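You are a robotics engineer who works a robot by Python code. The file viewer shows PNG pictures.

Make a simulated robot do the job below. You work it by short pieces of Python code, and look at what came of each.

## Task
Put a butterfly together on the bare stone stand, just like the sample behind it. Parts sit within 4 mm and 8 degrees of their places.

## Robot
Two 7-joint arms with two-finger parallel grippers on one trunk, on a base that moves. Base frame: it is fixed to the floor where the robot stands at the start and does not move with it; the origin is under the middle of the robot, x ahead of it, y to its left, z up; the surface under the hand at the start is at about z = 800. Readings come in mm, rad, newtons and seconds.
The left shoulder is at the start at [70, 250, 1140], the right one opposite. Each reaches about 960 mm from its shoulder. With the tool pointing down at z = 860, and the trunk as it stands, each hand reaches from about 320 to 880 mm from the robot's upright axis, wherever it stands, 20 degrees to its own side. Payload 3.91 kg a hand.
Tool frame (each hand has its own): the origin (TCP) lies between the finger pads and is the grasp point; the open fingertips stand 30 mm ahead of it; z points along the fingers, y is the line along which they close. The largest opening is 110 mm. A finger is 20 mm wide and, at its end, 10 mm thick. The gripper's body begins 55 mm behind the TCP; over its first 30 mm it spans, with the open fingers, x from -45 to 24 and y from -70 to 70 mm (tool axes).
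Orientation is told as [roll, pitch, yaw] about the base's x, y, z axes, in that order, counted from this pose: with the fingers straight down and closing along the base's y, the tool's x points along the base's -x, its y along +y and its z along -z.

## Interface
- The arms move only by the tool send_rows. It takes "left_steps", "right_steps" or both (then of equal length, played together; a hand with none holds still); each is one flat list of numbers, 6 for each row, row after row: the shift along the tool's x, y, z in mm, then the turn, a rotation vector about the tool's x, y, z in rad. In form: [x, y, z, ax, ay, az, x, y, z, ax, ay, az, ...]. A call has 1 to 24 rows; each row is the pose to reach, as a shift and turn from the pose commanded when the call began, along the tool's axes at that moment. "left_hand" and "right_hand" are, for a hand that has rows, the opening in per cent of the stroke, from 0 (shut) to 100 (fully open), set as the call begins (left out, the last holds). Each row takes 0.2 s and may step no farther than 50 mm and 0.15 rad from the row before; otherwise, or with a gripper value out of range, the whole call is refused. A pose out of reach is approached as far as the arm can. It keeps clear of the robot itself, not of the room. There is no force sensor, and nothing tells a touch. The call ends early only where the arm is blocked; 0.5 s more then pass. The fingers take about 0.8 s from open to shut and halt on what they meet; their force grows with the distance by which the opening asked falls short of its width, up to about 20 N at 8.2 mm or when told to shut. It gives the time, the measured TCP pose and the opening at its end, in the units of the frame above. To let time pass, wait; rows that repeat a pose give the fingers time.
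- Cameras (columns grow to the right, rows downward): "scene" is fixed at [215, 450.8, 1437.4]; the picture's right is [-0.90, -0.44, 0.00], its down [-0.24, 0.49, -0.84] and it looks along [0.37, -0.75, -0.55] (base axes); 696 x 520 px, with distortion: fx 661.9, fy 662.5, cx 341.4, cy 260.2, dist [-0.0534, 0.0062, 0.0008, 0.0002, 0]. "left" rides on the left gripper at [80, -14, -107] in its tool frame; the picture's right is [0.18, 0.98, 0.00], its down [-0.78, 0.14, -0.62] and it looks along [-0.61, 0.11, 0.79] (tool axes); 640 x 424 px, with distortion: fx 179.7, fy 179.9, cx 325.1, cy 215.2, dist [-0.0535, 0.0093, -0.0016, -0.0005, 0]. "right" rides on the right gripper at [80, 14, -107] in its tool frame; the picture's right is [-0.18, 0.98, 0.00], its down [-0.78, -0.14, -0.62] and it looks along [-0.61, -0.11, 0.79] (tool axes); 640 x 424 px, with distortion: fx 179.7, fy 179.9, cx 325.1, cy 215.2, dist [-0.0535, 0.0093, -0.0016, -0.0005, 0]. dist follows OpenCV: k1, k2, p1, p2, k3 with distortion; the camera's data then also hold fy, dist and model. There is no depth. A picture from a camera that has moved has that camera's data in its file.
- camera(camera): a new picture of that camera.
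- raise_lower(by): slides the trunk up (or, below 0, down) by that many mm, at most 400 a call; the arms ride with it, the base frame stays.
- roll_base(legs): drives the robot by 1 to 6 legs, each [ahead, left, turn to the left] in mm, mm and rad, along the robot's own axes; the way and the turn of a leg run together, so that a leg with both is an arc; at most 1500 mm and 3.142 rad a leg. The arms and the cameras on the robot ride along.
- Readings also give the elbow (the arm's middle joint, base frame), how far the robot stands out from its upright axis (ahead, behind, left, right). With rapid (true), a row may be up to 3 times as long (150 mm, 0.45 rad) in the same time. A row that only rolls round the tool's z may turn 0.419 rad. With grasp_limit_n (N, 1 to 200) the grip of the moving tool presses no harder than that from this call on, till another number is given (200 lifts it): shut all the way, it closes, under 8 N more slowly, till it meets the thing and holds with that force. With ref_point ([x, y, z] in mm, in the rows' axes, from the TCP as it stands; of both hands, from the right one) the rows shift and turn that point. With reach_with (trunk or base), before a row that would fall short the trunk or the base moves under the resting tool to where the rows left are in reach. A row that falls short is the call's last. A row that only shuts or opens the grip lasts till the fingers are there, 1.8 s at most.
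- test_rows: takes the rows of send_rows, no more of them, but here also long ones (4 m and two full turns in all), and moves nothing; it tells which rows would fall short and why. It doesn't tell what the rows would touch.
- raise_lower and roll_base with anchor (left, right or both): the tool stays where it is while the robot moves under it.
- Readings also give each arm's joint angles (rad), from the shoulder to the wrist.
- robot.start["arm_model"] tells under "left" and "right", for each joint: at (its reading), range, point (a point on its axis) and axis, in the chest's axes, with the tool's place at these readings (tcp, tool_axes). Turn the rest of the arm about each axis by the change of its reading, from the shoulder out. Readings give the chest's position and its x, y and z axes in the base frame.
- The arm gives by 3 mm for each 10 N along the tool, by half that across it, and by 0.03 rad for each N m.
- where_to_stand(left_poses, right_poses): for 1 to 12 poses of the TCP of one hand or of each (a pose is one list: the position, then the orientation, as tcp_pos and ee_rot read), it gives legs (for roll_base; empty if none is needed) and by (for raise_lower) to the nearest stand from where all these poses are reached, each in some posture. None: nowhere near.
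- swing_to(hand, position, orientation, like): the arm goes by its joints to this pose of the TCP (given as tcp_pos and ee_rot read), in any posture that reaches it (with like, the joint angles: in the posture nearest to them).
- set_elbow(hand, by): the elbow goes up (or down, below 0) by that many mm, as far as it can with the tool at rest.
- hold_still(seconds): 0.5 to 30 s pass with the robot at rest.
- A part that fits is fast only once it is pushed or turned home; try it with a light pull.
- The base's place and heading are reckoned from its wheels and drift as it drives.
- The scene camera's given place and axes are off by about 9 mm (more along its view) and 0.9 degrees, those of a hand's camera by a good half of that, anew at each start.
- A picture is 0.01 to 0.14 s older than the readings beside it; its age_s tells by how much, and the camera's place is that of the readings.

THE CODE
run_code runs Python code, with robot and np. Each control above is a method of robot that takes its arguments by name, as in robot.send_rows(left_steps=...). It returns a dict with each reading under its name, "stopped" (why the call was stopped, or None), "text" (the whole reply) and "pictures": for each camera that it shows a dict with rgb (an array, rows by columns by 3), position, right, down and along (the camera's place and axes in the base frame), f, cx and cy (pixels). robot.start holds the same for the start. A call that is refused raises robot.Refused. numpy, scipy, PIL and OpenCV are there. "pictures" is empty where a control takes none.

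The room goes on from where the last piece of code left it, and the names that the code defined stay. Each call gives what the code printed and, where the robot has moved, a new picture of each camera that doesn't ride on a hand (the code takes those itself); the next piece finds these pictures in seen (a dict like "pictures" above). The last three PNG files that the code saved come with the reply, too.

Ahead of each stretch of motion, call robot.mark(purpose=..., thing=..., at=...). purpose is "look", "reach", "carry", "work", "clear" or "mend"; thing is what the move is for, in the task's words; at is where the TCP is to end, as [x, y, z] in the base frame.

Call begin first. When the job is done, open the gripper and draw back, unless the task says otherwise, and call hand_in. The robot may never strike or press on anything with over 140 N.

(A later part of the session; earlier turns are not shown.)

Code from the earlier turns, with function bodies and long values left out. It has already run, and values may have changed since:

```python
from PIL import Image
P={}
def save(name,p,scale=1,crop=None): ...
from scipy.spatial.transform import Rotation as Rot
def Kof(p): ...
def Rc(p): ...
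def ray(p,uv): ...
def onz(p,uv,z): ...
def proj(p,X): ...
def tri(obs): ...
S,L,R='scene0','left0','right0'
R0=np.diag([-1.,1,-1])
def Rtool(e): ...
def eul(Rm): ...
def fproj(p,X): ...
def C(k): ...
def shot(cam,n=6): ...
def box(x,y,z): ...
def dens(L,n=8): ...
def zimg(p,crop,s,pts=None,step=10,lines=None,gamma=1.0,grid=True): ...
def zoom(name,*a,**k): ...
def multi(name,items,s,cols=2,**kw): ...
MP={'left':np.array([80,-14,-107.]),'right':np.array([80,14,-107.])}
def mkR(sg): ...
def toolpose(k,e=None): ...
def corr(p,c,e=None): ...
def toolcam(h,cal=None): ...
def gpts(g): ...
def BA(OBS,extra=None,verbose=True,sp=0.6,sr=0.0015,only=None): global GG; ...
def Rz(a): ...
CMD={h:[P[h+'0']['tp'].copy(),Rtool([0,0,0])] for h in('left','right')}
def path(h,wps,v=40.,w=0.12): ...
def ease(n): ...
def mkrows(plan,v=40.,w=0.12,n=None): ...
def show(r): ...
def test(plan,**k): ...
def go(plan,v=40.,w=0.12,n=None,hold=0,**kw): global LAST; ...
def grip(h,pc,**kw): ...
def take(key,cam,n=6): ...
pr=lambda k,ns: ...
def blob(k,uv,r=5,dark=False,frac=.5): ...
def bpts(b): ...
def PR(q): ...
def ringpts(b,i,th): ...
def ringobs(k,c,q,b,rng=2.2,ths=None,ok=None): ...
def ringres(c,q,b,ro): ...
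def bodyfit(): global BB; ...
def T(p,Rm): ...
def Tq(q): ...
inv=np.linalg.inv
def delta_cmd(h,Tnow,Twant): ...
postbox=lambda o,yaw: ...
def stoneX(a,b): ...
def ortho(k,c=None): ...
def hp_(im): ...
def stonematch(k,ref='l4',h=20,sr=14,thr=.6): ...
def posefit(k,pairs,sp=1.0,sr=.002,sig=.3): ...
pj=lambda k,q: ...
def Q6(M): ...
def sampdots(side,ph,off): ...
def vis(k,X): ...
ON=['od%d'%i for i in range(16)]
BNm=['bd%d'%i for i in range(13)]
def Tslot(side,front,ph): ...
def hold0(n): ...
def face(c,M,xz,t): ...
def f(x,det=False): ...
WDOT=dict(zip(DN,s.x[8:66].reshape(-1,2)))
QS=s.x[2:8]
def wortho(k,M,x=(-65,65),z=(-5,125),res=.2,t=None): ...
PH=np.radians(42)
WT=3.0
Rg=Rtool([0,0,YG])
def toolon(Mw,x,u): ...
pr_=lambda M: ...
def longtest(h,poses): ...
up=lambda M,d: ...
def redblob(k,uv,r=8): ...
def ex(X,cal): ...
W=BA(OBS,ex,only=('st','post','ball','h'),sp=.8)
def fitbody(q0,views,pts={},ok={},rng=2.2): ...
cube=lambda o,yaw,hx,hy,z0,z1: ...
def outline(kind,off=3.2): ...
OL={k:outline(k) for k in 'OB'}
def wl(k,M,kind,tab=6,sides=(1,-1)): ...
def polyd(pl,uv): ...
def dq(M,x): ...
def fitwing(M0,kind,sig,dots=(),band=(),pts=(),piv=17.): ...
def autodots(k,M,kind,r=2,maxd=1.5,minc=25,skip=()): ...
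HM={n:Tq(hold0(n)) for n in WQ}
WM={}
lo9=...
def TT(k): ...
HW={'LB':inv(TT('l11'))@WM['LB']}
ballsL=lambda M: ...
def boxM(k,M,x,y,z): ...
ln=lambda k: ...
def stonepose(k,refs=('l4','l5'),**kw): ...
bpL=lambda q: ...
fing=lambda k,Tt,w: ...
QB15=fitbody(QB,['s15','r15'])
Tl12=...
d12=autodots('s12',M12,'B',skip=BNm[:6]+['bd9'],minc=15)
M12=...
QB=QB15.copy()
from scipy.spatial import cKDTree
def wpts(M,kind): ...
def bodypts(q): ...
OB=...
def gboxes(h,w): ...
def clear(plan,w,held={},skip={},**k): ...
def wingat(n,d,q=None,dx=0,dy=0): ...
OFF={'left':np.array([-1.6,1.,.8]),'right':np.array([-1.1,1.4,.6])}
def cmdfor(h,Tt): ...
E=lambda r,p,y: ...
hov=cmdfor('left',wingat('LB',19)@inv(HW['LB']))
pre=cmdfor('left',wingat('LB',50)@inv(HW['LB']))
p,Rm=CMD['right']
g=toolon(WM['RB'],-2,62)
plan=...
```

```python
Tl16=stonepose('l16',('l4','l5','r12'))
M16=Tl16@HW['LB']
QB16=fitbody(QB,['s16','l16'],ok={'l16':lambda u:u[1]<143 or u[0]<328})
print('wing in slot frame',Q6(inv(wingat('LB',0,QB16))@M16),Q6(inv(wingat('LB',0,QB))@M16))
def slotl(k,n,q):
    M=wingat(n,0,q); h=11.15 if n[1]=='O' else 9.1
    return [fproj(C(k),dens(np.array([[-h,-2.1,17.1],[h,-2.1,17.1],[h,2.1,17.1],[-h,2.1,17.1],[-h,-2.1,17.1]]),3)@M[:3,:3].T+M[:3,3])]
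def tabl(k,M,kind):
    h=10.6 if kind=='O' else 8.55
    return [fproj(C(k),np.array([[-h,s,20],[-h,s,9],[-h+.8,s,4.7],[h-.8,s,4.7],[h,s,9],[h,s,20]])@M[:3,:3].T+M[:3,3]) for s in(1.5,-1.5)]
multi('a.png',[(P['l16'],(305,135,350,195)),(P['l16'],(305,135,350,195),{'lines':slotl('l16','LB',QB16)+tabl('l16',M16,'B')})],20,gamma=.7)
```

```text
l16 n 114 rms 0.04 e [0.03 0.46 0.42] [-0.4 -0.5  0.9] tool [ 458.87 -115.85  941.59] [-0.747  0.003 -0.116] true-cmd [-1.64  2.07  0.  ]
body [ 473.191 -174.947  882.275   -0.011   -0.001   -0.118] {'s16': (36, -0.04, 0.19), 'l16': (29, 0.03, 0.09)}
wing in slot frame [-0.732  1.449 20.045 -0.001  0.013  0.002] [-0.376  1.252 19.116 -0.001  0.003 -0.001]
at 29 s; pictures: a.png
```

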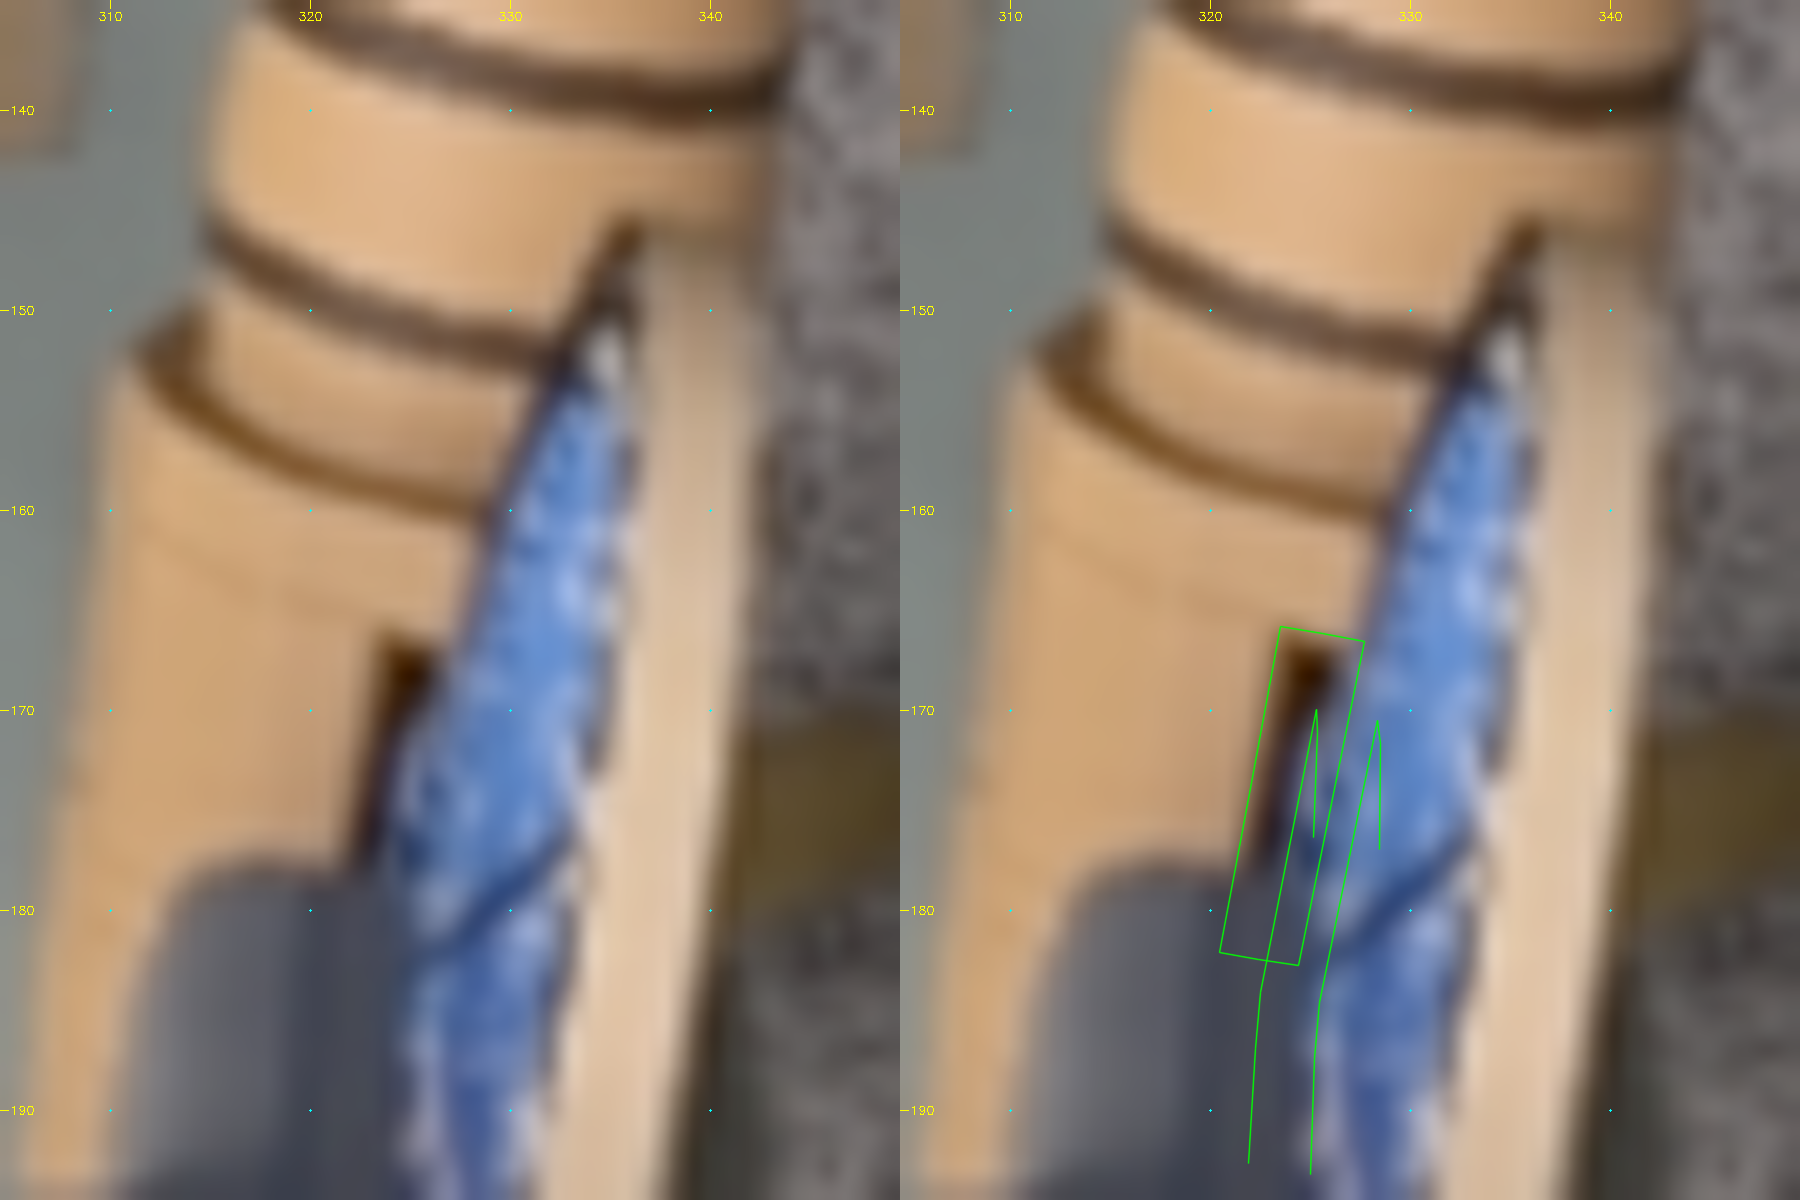

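```python
robot.mark(purpose='work',thing='left hind wing into its slot',at=[459,-129,927])
QA=(QB+QB16)/2
def feed(h,n,Mnow,q,d,dx=0,dy=0,via=None,**k):
    g=delta_cmd(h,Mnow,wingat(n,d,q,dx,dy)); wps=[g]
    if via is not None: wps=[delta_cmd(h,Mnow,wingat(n,via,q,dx,dy)),g]
    return go({h:wps},**k)
r=feed('left','LB',M16,QA,9.5,via=16,n=4,hold=1)
take('l17','left'); take('s17','scene')
Tl17=stonepose('l17',('l4','l5','r12')); M17=Tl17@HW['LB']
QB17=fitbody(QA,['s17','l17'],ok={'l17':lambda u:u[1]<143 or u[0]<328})
print('wing in slot frame',Q6(inv(wingat('LB',0,QA))@M17))
multi('a.png',[(P['l17'],(305,135,350,195)),(P['l17'],(305,135,350,195),{'lines':slotl('l17','LB',QB17)+tabl('l17',M17,'B')})],16,gamma=.7)
```

```text
Traceback (most recent call last):
  File "code54", line 8, in <module>
    r=feed('left','LB',M16,QA,9.5,via=16,n=4,hold=1)
TypeError: feed() got multiple values for argument 'n'
at 29 s; pictures: none, as the robot has not moved
```

```python
def feed(h,wn,Mnow,q,d,dx=0,dy=0,via=None,**k):
    g=delta_cmd(h,Mnow,wingat(wn,d,q,dx,dy)); wps=[g]
    if via is not None: wps=[delta_cmd(h,Mnow,wingat(wn,via,q,dx,dy)),g]
    return go({h:wps},**k)
r=feed('left','LB',M16,QA,9.5,via=16,n=4,hold=1)
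take('l17','left'); take('s17','scene')
Tl17=stonepose('l17',('l4','l5','r12')); M17=Tl17@HW['LB']
QB17=fitbody(QA,['s17','l17'],ok={'l17':lambda u:u[1]<143 or u[0]<328})
print('wing in slot frame',Q6(inv(wingat('LB',0,QA))@M17))
multi('a.png',[(P['l17'],(305,135,350,195)),(P['l17'],(305,135,350,195),{'lines':slotl('l17','LB',QB17)+tabl('l17',M17,'B')})],16,gamma=.7)
```

```text
t 29.9 stopped None
left [ 458.5 -124.2  936.4] [-0.743, -0.005, -0.108] w 2.6 | read-cmd [-1.1  1.5  1.3] [ 2. -0. -0.] q [1.237, 0.347, -1.375, 1.929, 1.417, -1.014, 1.389]
right [ 435.2 -375.7  938.3] [0.0, -0.062, -1.674] w 26.0 | read-cmd [-1.4 -0.4  1.1] [ 2. -0.  3.] q [1.299, 1.33, -1.297, 2.22, -1.653, 1.667, -0.59]
l17 cam-cmd [-0.   1.4  0.5] read-cmd [-1.1  1.5  1.3] [4.2 2.1 0. ]
l17 n 113 rms 0.04 e [-0.57  0.22 -0.11] [-0.5  0.   0.6] tool [ 458.48 -124.04  935.88] [-0.741 -0.002 -0.107] true-cmd [-1.13  1.69  0.76]
body [ 473.707 -174.565  883.17    -0.011    0.013   -0.118] {'s17': (33, -0.01, 0.1), 'l17': (28, 0.01, 0.1)}
wing in slot frame [ 0.676 -0.458  9.865  0.004 -0.002  0.003]
at 30 s; pictures: scene, a.png
```

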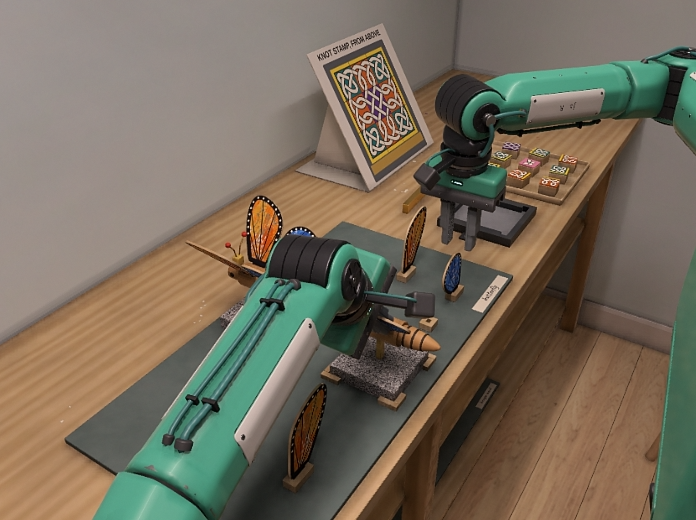

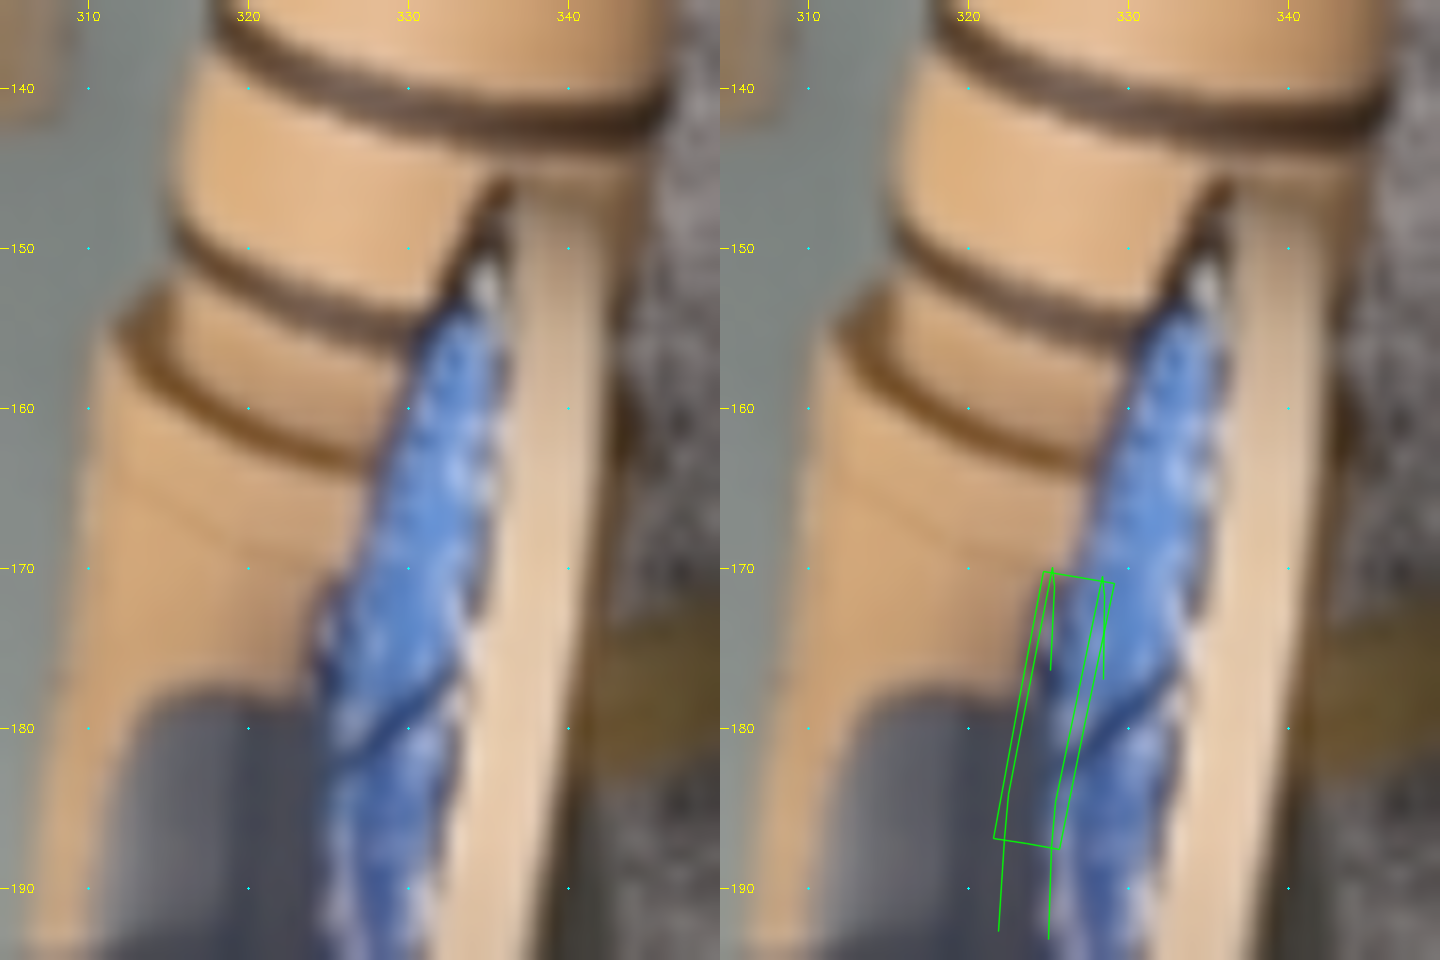

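```python
r=feed('left','LB',M17,QA,-1.8,dx=.4,dy=-.2,n=4,hold=1)
take('l18','left'); take('s18','scene')
Tl18=stonepose('l18',('l4','l5','r12')); M18=Tl18@HW['LB']
QB18=fitbody(QA,['s18','l18'],ok={'l18':lambda u:u[1]<143 or u[0]<328})
print('wing in slot frame',Q6(inv(wingat('LB',0,QA))@M18),Q6(inv(wingat('LB',0,QB18))@M18))
multi('a.png',[(P['l18'],(305,135,350,195)),(P['l18'],(305,135,350,195),{'lines':slotl('l18','LB',QB18)+tabl('l18',M18,'B')})],16,gamma=.7)
```

```text
t 31.1 stopped None
left [ 457.5 -131.5  930.8] [-0.748, -0.008, -0.109] w 2.6 | read-cmd [-1.   1.7  4.6] [ 1. -2.  2.] q [1.223, 0.335, -1.382, 1.92, 1.396, -1.0, 1.391]
right [ 435.4 -374.9  938.5] [0.0, -0.062, -1.674] w 26.0 | read-cmd [-1.2  0.4  1.3] [ 2. -0.  3.] q [1.299, 1.328, -1.297, 2.218, -1.653, 1.667, -0.59]
l18 cam-cmd [-1.1  3.1  3. ] read-cmd [-1.   1.7  4.6] [ 0.9 -2.6  3.8]
l18 n 116 rms 0.03 e [-0.48  0.89 -0.83] [0.2 0.  1.1] tool [ 456.98 -129.87  929.17] [-0.748 -0.008 -0.106] true-cmd [-1.54  3.3   2.99]
body [ 473.202 -174.918  882.724   -0.011   -0.002   -0.117] {'s18': (33, 0.0, 0.11), 'l18': (23, 0.0, 0.1)}
wing in slot frame [ 0.197 -0.713  0.911 -0.002 -0.007 -0.   ] [-0.07  -0.334  1.041 -0.002 -0.001  0.002]
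at 31 s; pictures: scene, a.png
```

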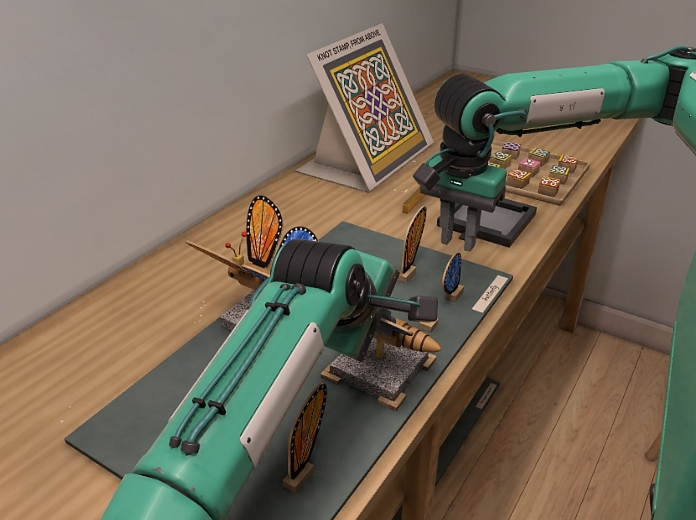

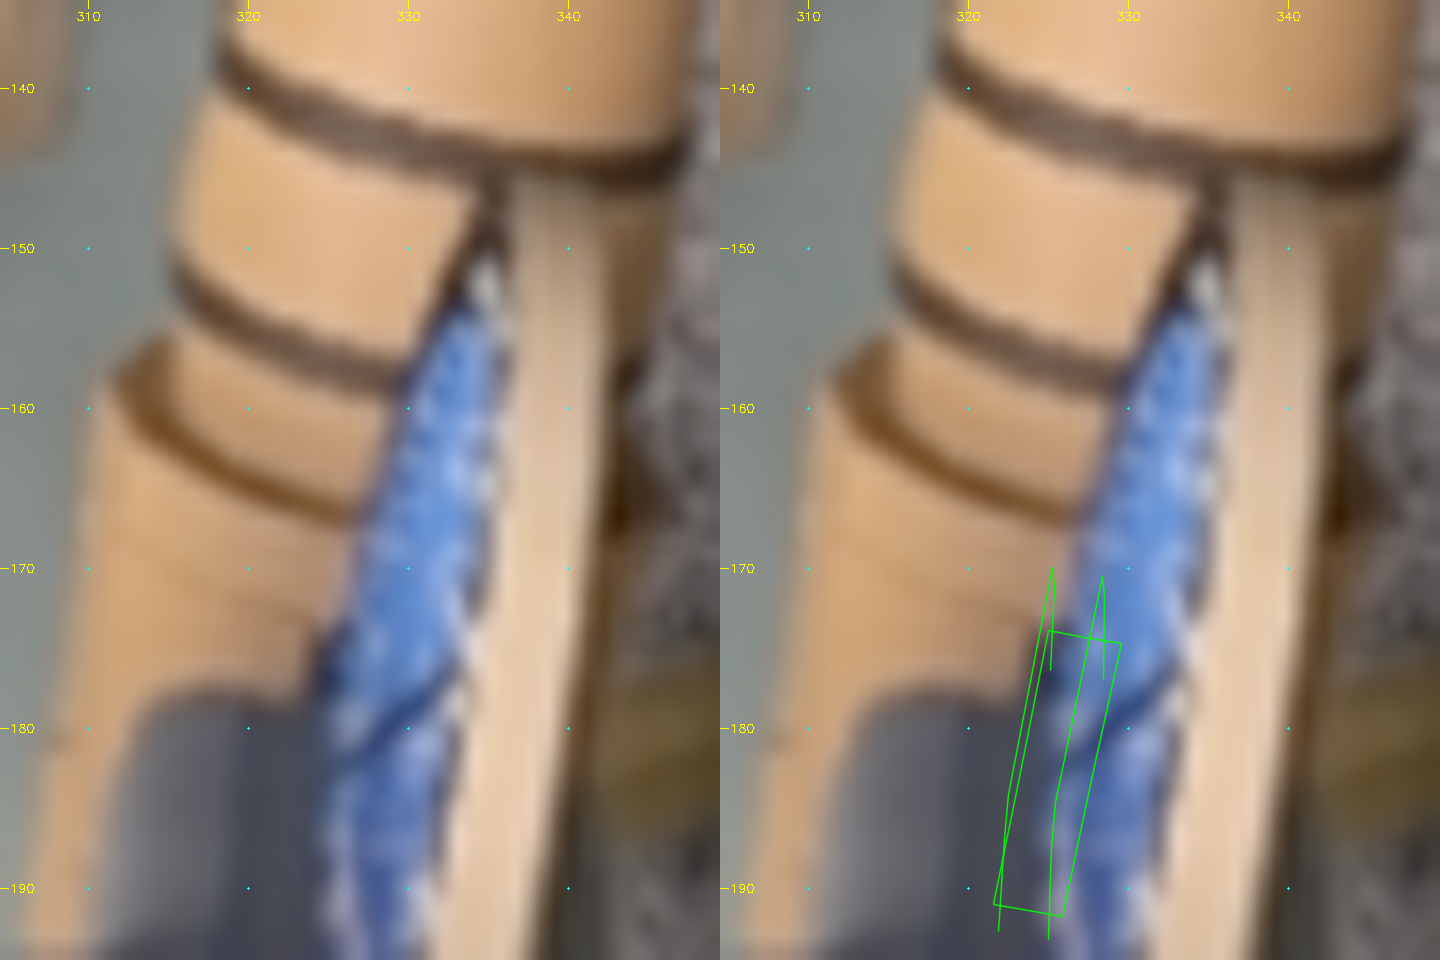

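```python
hk=[k for k in W if k[0]=='h' or k[:3]=='mat']
multi('a.png',[(P['r16'],(290,40,345,195),{'s':8,'pts':vis('r16',np.array([W[k] for k in hk])),'lines':wl('r16',WM['RB'],'B')}),(P['r16'],(380,120,440,235),{'pts':vis('r16',np.array([W[k] for k in hk]))}),(P['l16'],(205,105,285,180),{'s':8})],10,cols=3,gamma=.7)
multi('b.png',[(P['l16'],(460,230,620,355),{'pts':vis('l16',face(C('l16'),WM['LO'],np.array([WDOT[k] for k in ON]),WT))})],9,cols=1,gamma=.6)
multi('c.png',[(P['l4'],(0,85,130,120),{'lines':wl('l4',WM['RB'],'B')}),(P['l4'],(0,160,150,210),{'pts':vis('l4',face(C('l4'),WM['RO'],np.array([WDOT[k] for k in ON]),WT))}),(P[R],(280,120,360,210),{'s':7,'pts':np.vstack([vis(R,face(C(R),WM[n],np.array([WDOT[k] for k in nn]),WT)) for n,nn in(('RO',ON),('RB',BNm))])})],11,cols=1,gamma=.6)
```

```text
at 31 s; pictures: a.png, b.png, c.png
```

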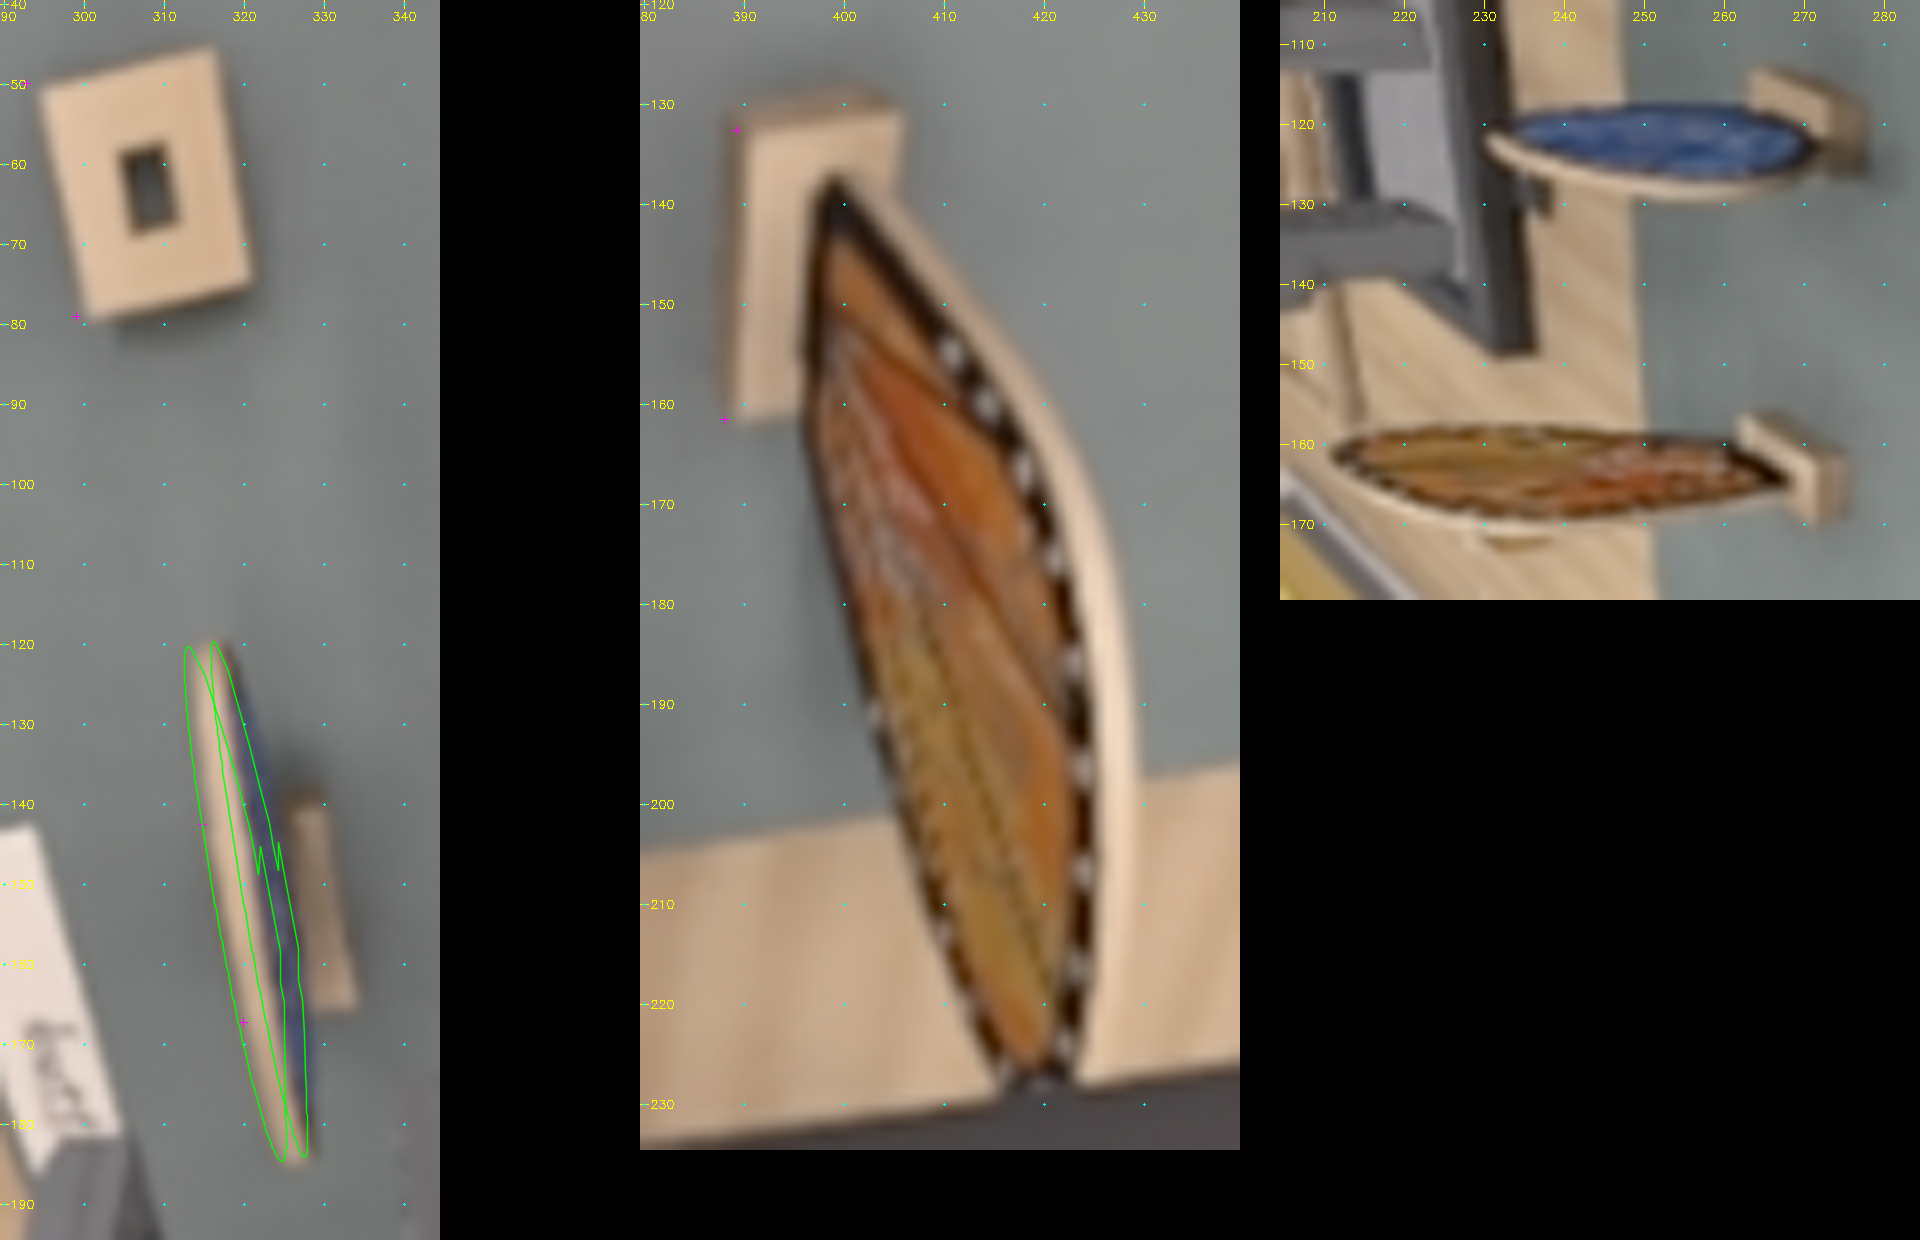

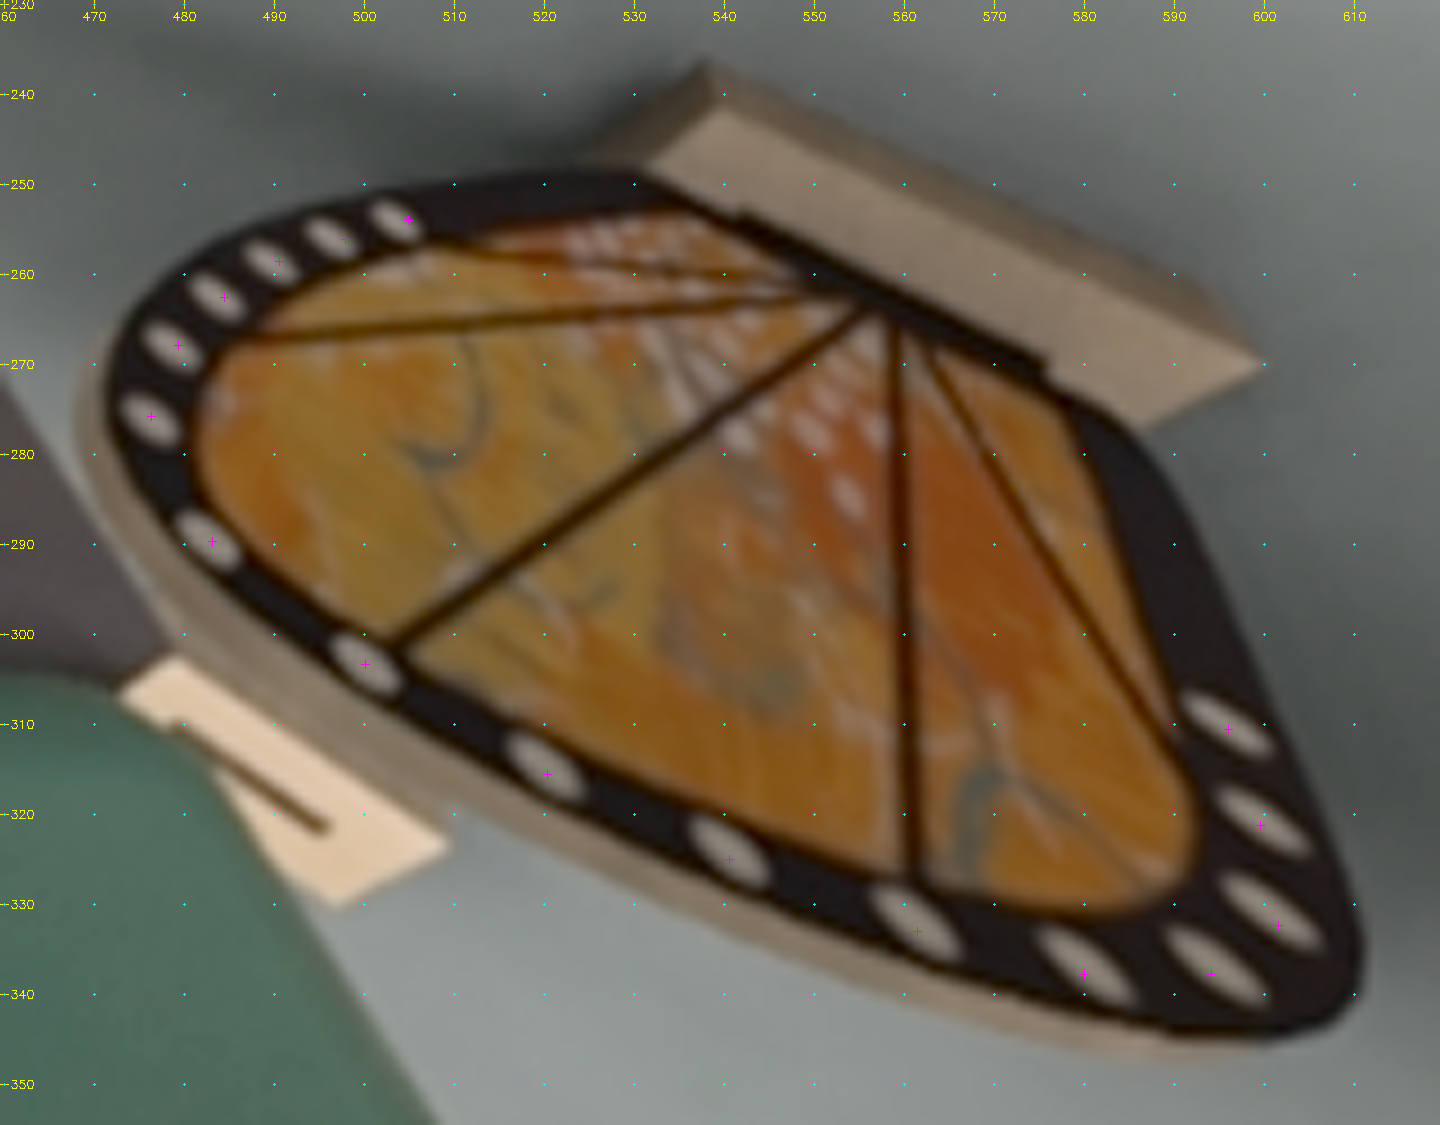

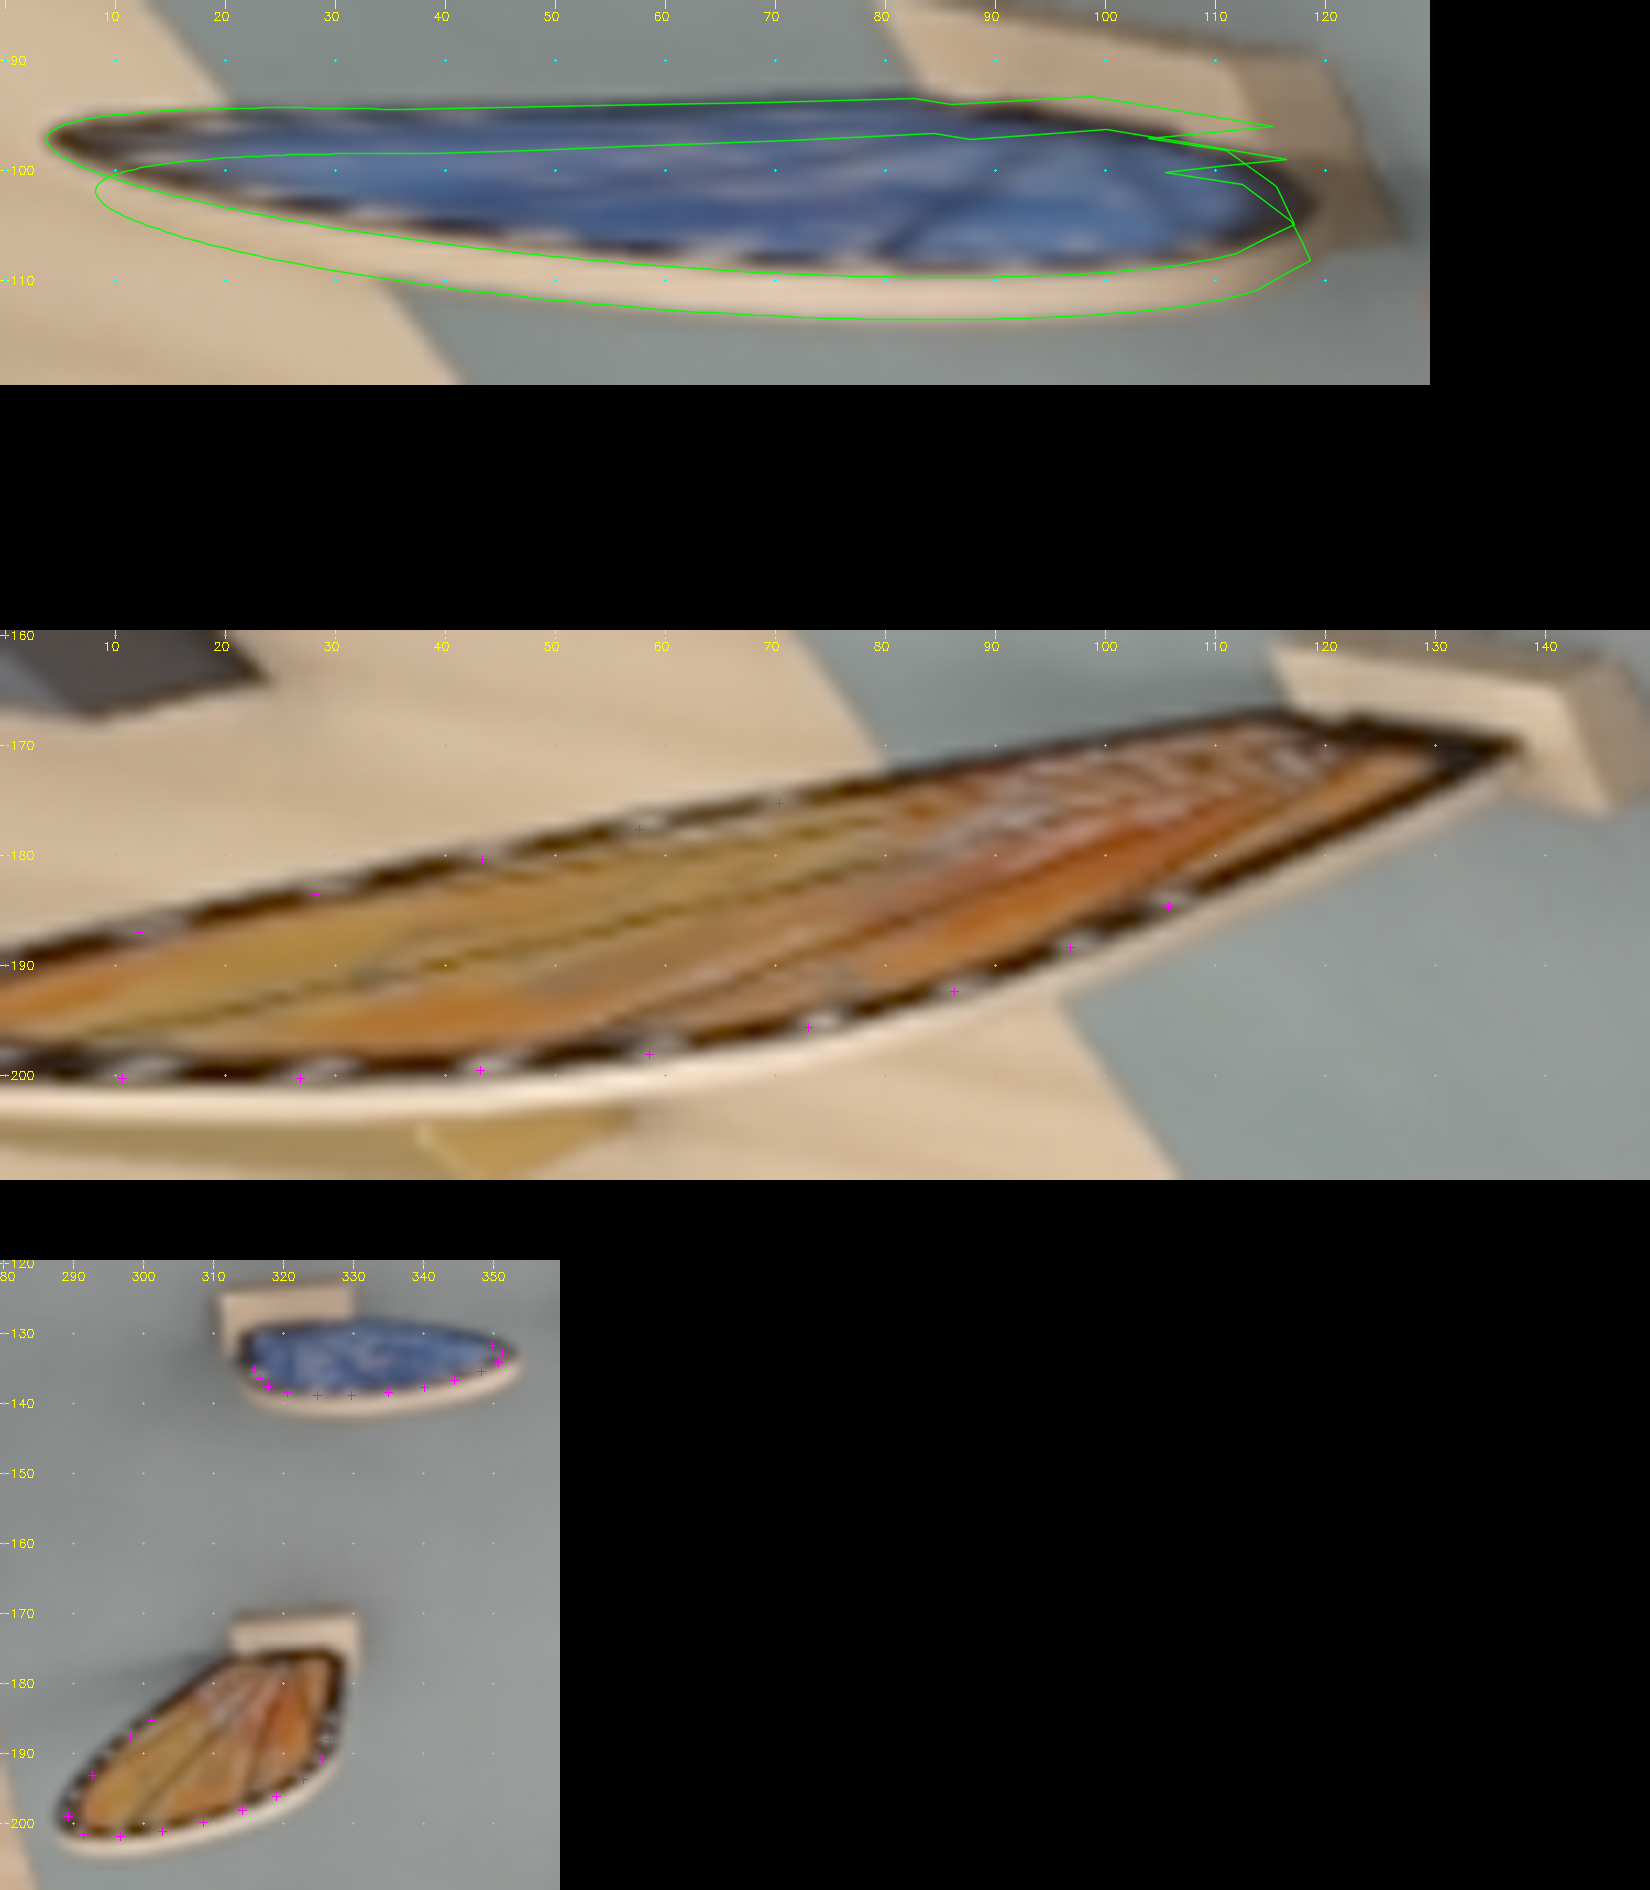

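```python
Tr16=posefit('r16',[(W['hA_NL'],(294.4,50.5)),(W['hA_NR'],(300.6,80)),(W['hRO_NL'],(390.2,132.8)),(W['hRO_NR'],(389,162))])
d16=autodots('l16',WM['LO'],'O',r=7,maxd=3); print(len(d16))
WM['LO']=fitwing(WM['LO'],'O',np.array([1,.7,1,.02,.02,.02]),d16+[('l9',n,uv) for n,uv in zip(ON,lo9)]+autodots(S,WM['LO'],'O',maxd=1.2))
ro16=[(410.8,154.7),(414.3,160),(418,166.5),(421,175),(423.2,186),(423.8,196.3),(424,206.4),(423.3,216),(422,224)]
ro4=[(106,184),(97.3,188),(87,191.7),(74.3,195),(60,197.3),(44.5,198.8),(29,199),(13,199.2),None,None,None,(14,186.4),(29.8,183),(44.6,180.2),(58.4,177.2),(71,175)]
WM['RO']=fitwing(WM['RO'],'O',np.array([1,.7,1,.02,.02,.02]),[('r16',n,uv) for n,uv in zip(ON,ro16)]+[('r16','od15',(403,191)),('r16','od11',(412.4,220)),('r16','od12',(410,212.8))]+[('l4',n,uv) for n,uv in zip(ON,ro4) if uv]+autodots(S,WM['RO'],'O',maxd=1.2))
WM['RB']=fitwing(WM['RB'],'B',np.array([.6,.7,.6,.02,.012,.015]),autodots(S,WM['RB'],'B',maxd=1.2)+[('l4',n,uv) for n,uv in(('bd6',(48.5,106)),('bd7',(66,107.5)),('bd9',(95,107.3)),('bd5',(30.5,103.7)))],
  [('r16',uv) for uv in[(315.3,123),(316,131),(317.4,140),(319,150),(321,160),(323,170),(325.3,180)]]+[('l4',uv) for uv in[(40,108.6),(60,110.8),(80,111.5),(100,111.2)]])
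for n in WM: print(n,Q6(inv(HM[n])@WM[n]))
Image.fromarray(np.hstack([wortho('l16',WM['LO'],(-25,58),(5,122),.1),wortho('r12',Tq(QS)@Tslot(-1,1,PH),(-25,58),(5,122),.1)])).save('a.png')
```

```text
r16 n 4 rms 0.12 e [-1.17  0.87 -0.02] [ 0.4  0.3 -0. ] tool [ 434.75 -373.55  938.87] [-0.    -0.061 -1.676] true-cmd [-1.87  1.78  1.64]
16
dx [ 0.407  0.208 -0.311  0.007 -0.003  0.011] sd [0.16  0.225 0.096 0.003 0.002 0.002] | dots 40 0.25 1.21 band [] pts []
dx [ 1.38   0.491 -1.753 -0.002 -0.    -0.004] sd [0.421 0.375 0.23  0.005 0.003 0.003] | dots 25 0.2 0.62 band [] pts []
dx [ 0.719 -0.82   0.167 -0.004 -0.123 -0.007] sd [0.987 0.945 0.507 0.013 0.014 0.007] | dots 5 1.7 5.18 band [ 0.3 -0.   0.1  0.   0.2  0.  -0.7  0.9  0.5 -0.1 -0.5] pts []
LB [-0.027 -0.037  2.133  0.001 -0.064  0.   ]
LO [-1.129 -0.357  1.632 -0.007  0.063 -0.008]
RB [ 3.866 -0.902  2.509 -0.004 -0.187 -0.007]
RO [ 0.183  0.46   0.197 -0.002  0.064 -0.004]
at 31 s; pictures: a.png
```

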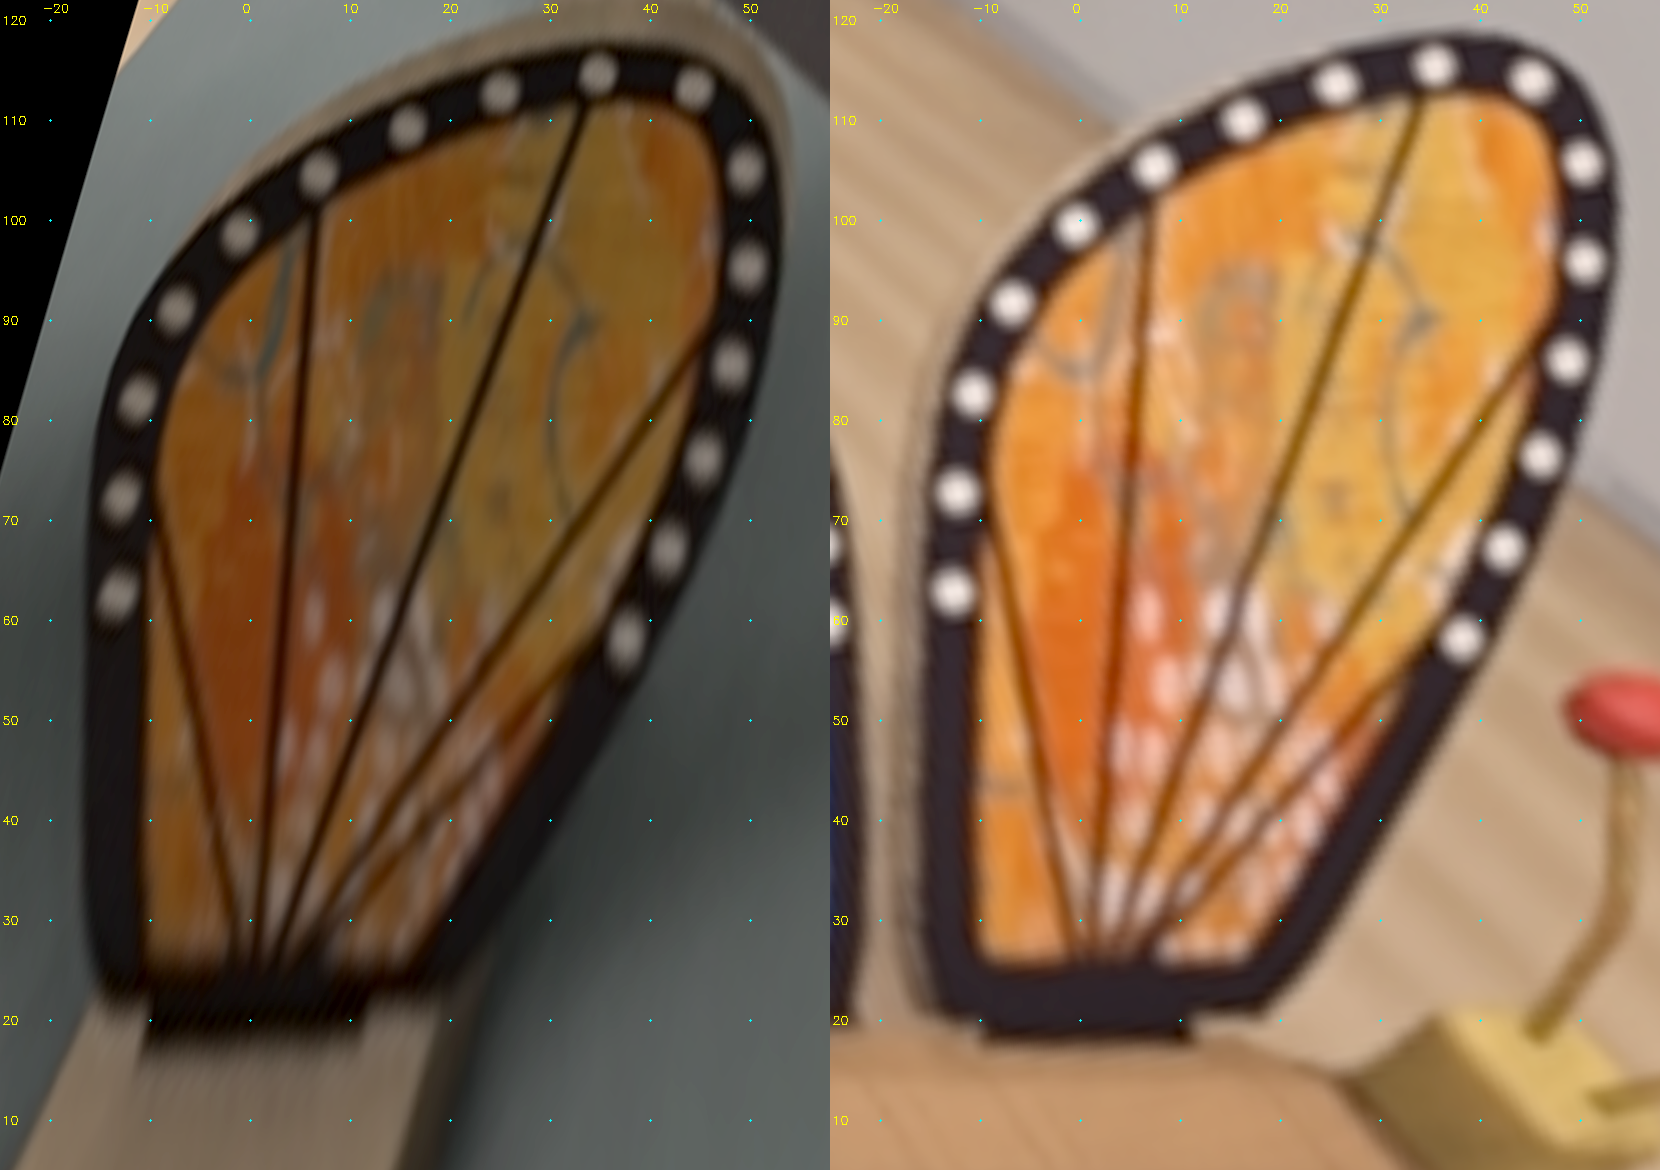

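```python
M0=HM['RB']@inv(HM['LB'])@WM['LB']
pd_=fproj(C('l4'),face(C('l4'),M0,np.array([WDOT[k] for k in BNm]),WT))
d4=[('l4',BNm[np.linalg.norm(pd_-uv,axis=1).argmin()],uv) for uv in[(48.5,106),(66,107.5),(95,107.3),(30.5,103.7)]]; print(d4,pd_.round(1).tolist())
WM['RB']=fitwing(M0,'B',np.array([.6,.7,1,.02,.012,.015]),autodots(S,M0,'B',maxd=1.2)+d4,
  [('r16',uv) for uv in[(315.3,123),(316,131),(317.4,140),(319,150),(321,160),(323,170),(325.3,180)]]+[('l4',uv) for uv in[(40,108.6),(60,110.8),(80,111.5),(100,111.2)]])
print(Q6(inv(HM['RB'])@WM['RB']))
for n in('LO','RB','RO'): OB[n]=wpts(WM[n],n[1])
robot.mark(purpose='clear',thing='left hind wing',at=[463,-85,982])
p,Rm=CMD['left']
r=go({'left':[(p-Rm[:,2]*2.7,Rm)]},n=1,hold=1,left_hand=22)
take('l19','left'); take('s19','scene')
Tl19=stonepose('l19',('l4','l5','r12'))
multi('a.png',[(P['l19'],(295,130,365,250),{'lines':wl('l19',wingat('LB',0,QB18),'B',17)}),(P['r16'],(305,110,345,195),{'lines':wl('r16',WM['RB'],'B')})],10,gamma=.7)
```

```text
[('l4', 'bd7', (48.5, 106)), ('l4', 'bd8', (66, 107.5)), ('l4', 'bd10', (95, 107.3)), ('l4', 'bd6', (30.5, 103.7))] [[39.7, 95.4], [28.9, 95.7], [18.7, 96.3], [12.9, 97.5], [15.1, 99.6], [21.4, 102.1], [33.4, 104.6], [48.4, 106.6], [63.2, 108.0], [78.3, 108.9], [91.7, 109.0], [102.1, 108.3], [108.8, 107.1]]
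dx [ 0.169 -0.366 -0.416 -0.001 -0.001 -0.004] sd [0.505 0.662 0.483 0.009 0.008 0.006] | dots 5 1.17 3.27 band [-0.1 -0.1  0.1  0.1  0.3  0.3  0.1  0.4  0.4  0.1  0.1] pts []
[ 0.186 -0.418  1.729  0.    -0.065 -0.004]
t 31.8 stopped None
left [ 457.9 -132.   930.8] [-0.748, -0.006, -0.109] w 24.4 | read-cmd [-0.8 -0.7  2.6] [ 1. -0.  2.] q [1.225, 0.337, -1.382, 1.92, 1.398, -1.002, 1.391]
right [ 435.3 -375.5  938.5] [0.0, -0.062, -1.676] w 26.0 | read-cmd [-1.3 -0.2  1.3] [ 2. -0.  1.] q [1.3, 1.328, -1.297, 2.218, -1.653, 1.669, -0.59]
l19 cam-cmd [-0.6  1.1  1.3] read-cmd [-0.8 -0.7  2.6] [-1.3 -0.9  3.4]
l19 n 82 rms 0.03 e [-0.49  0.88 -1.22] [0.3 0.3 0.8] tool [ 457.54 -130.25  928.89] [-0.75  -0.006 -0.107] true-cmd [-1.18  1.09  0.74]
at 32 s; pictures: scene, a.png
```

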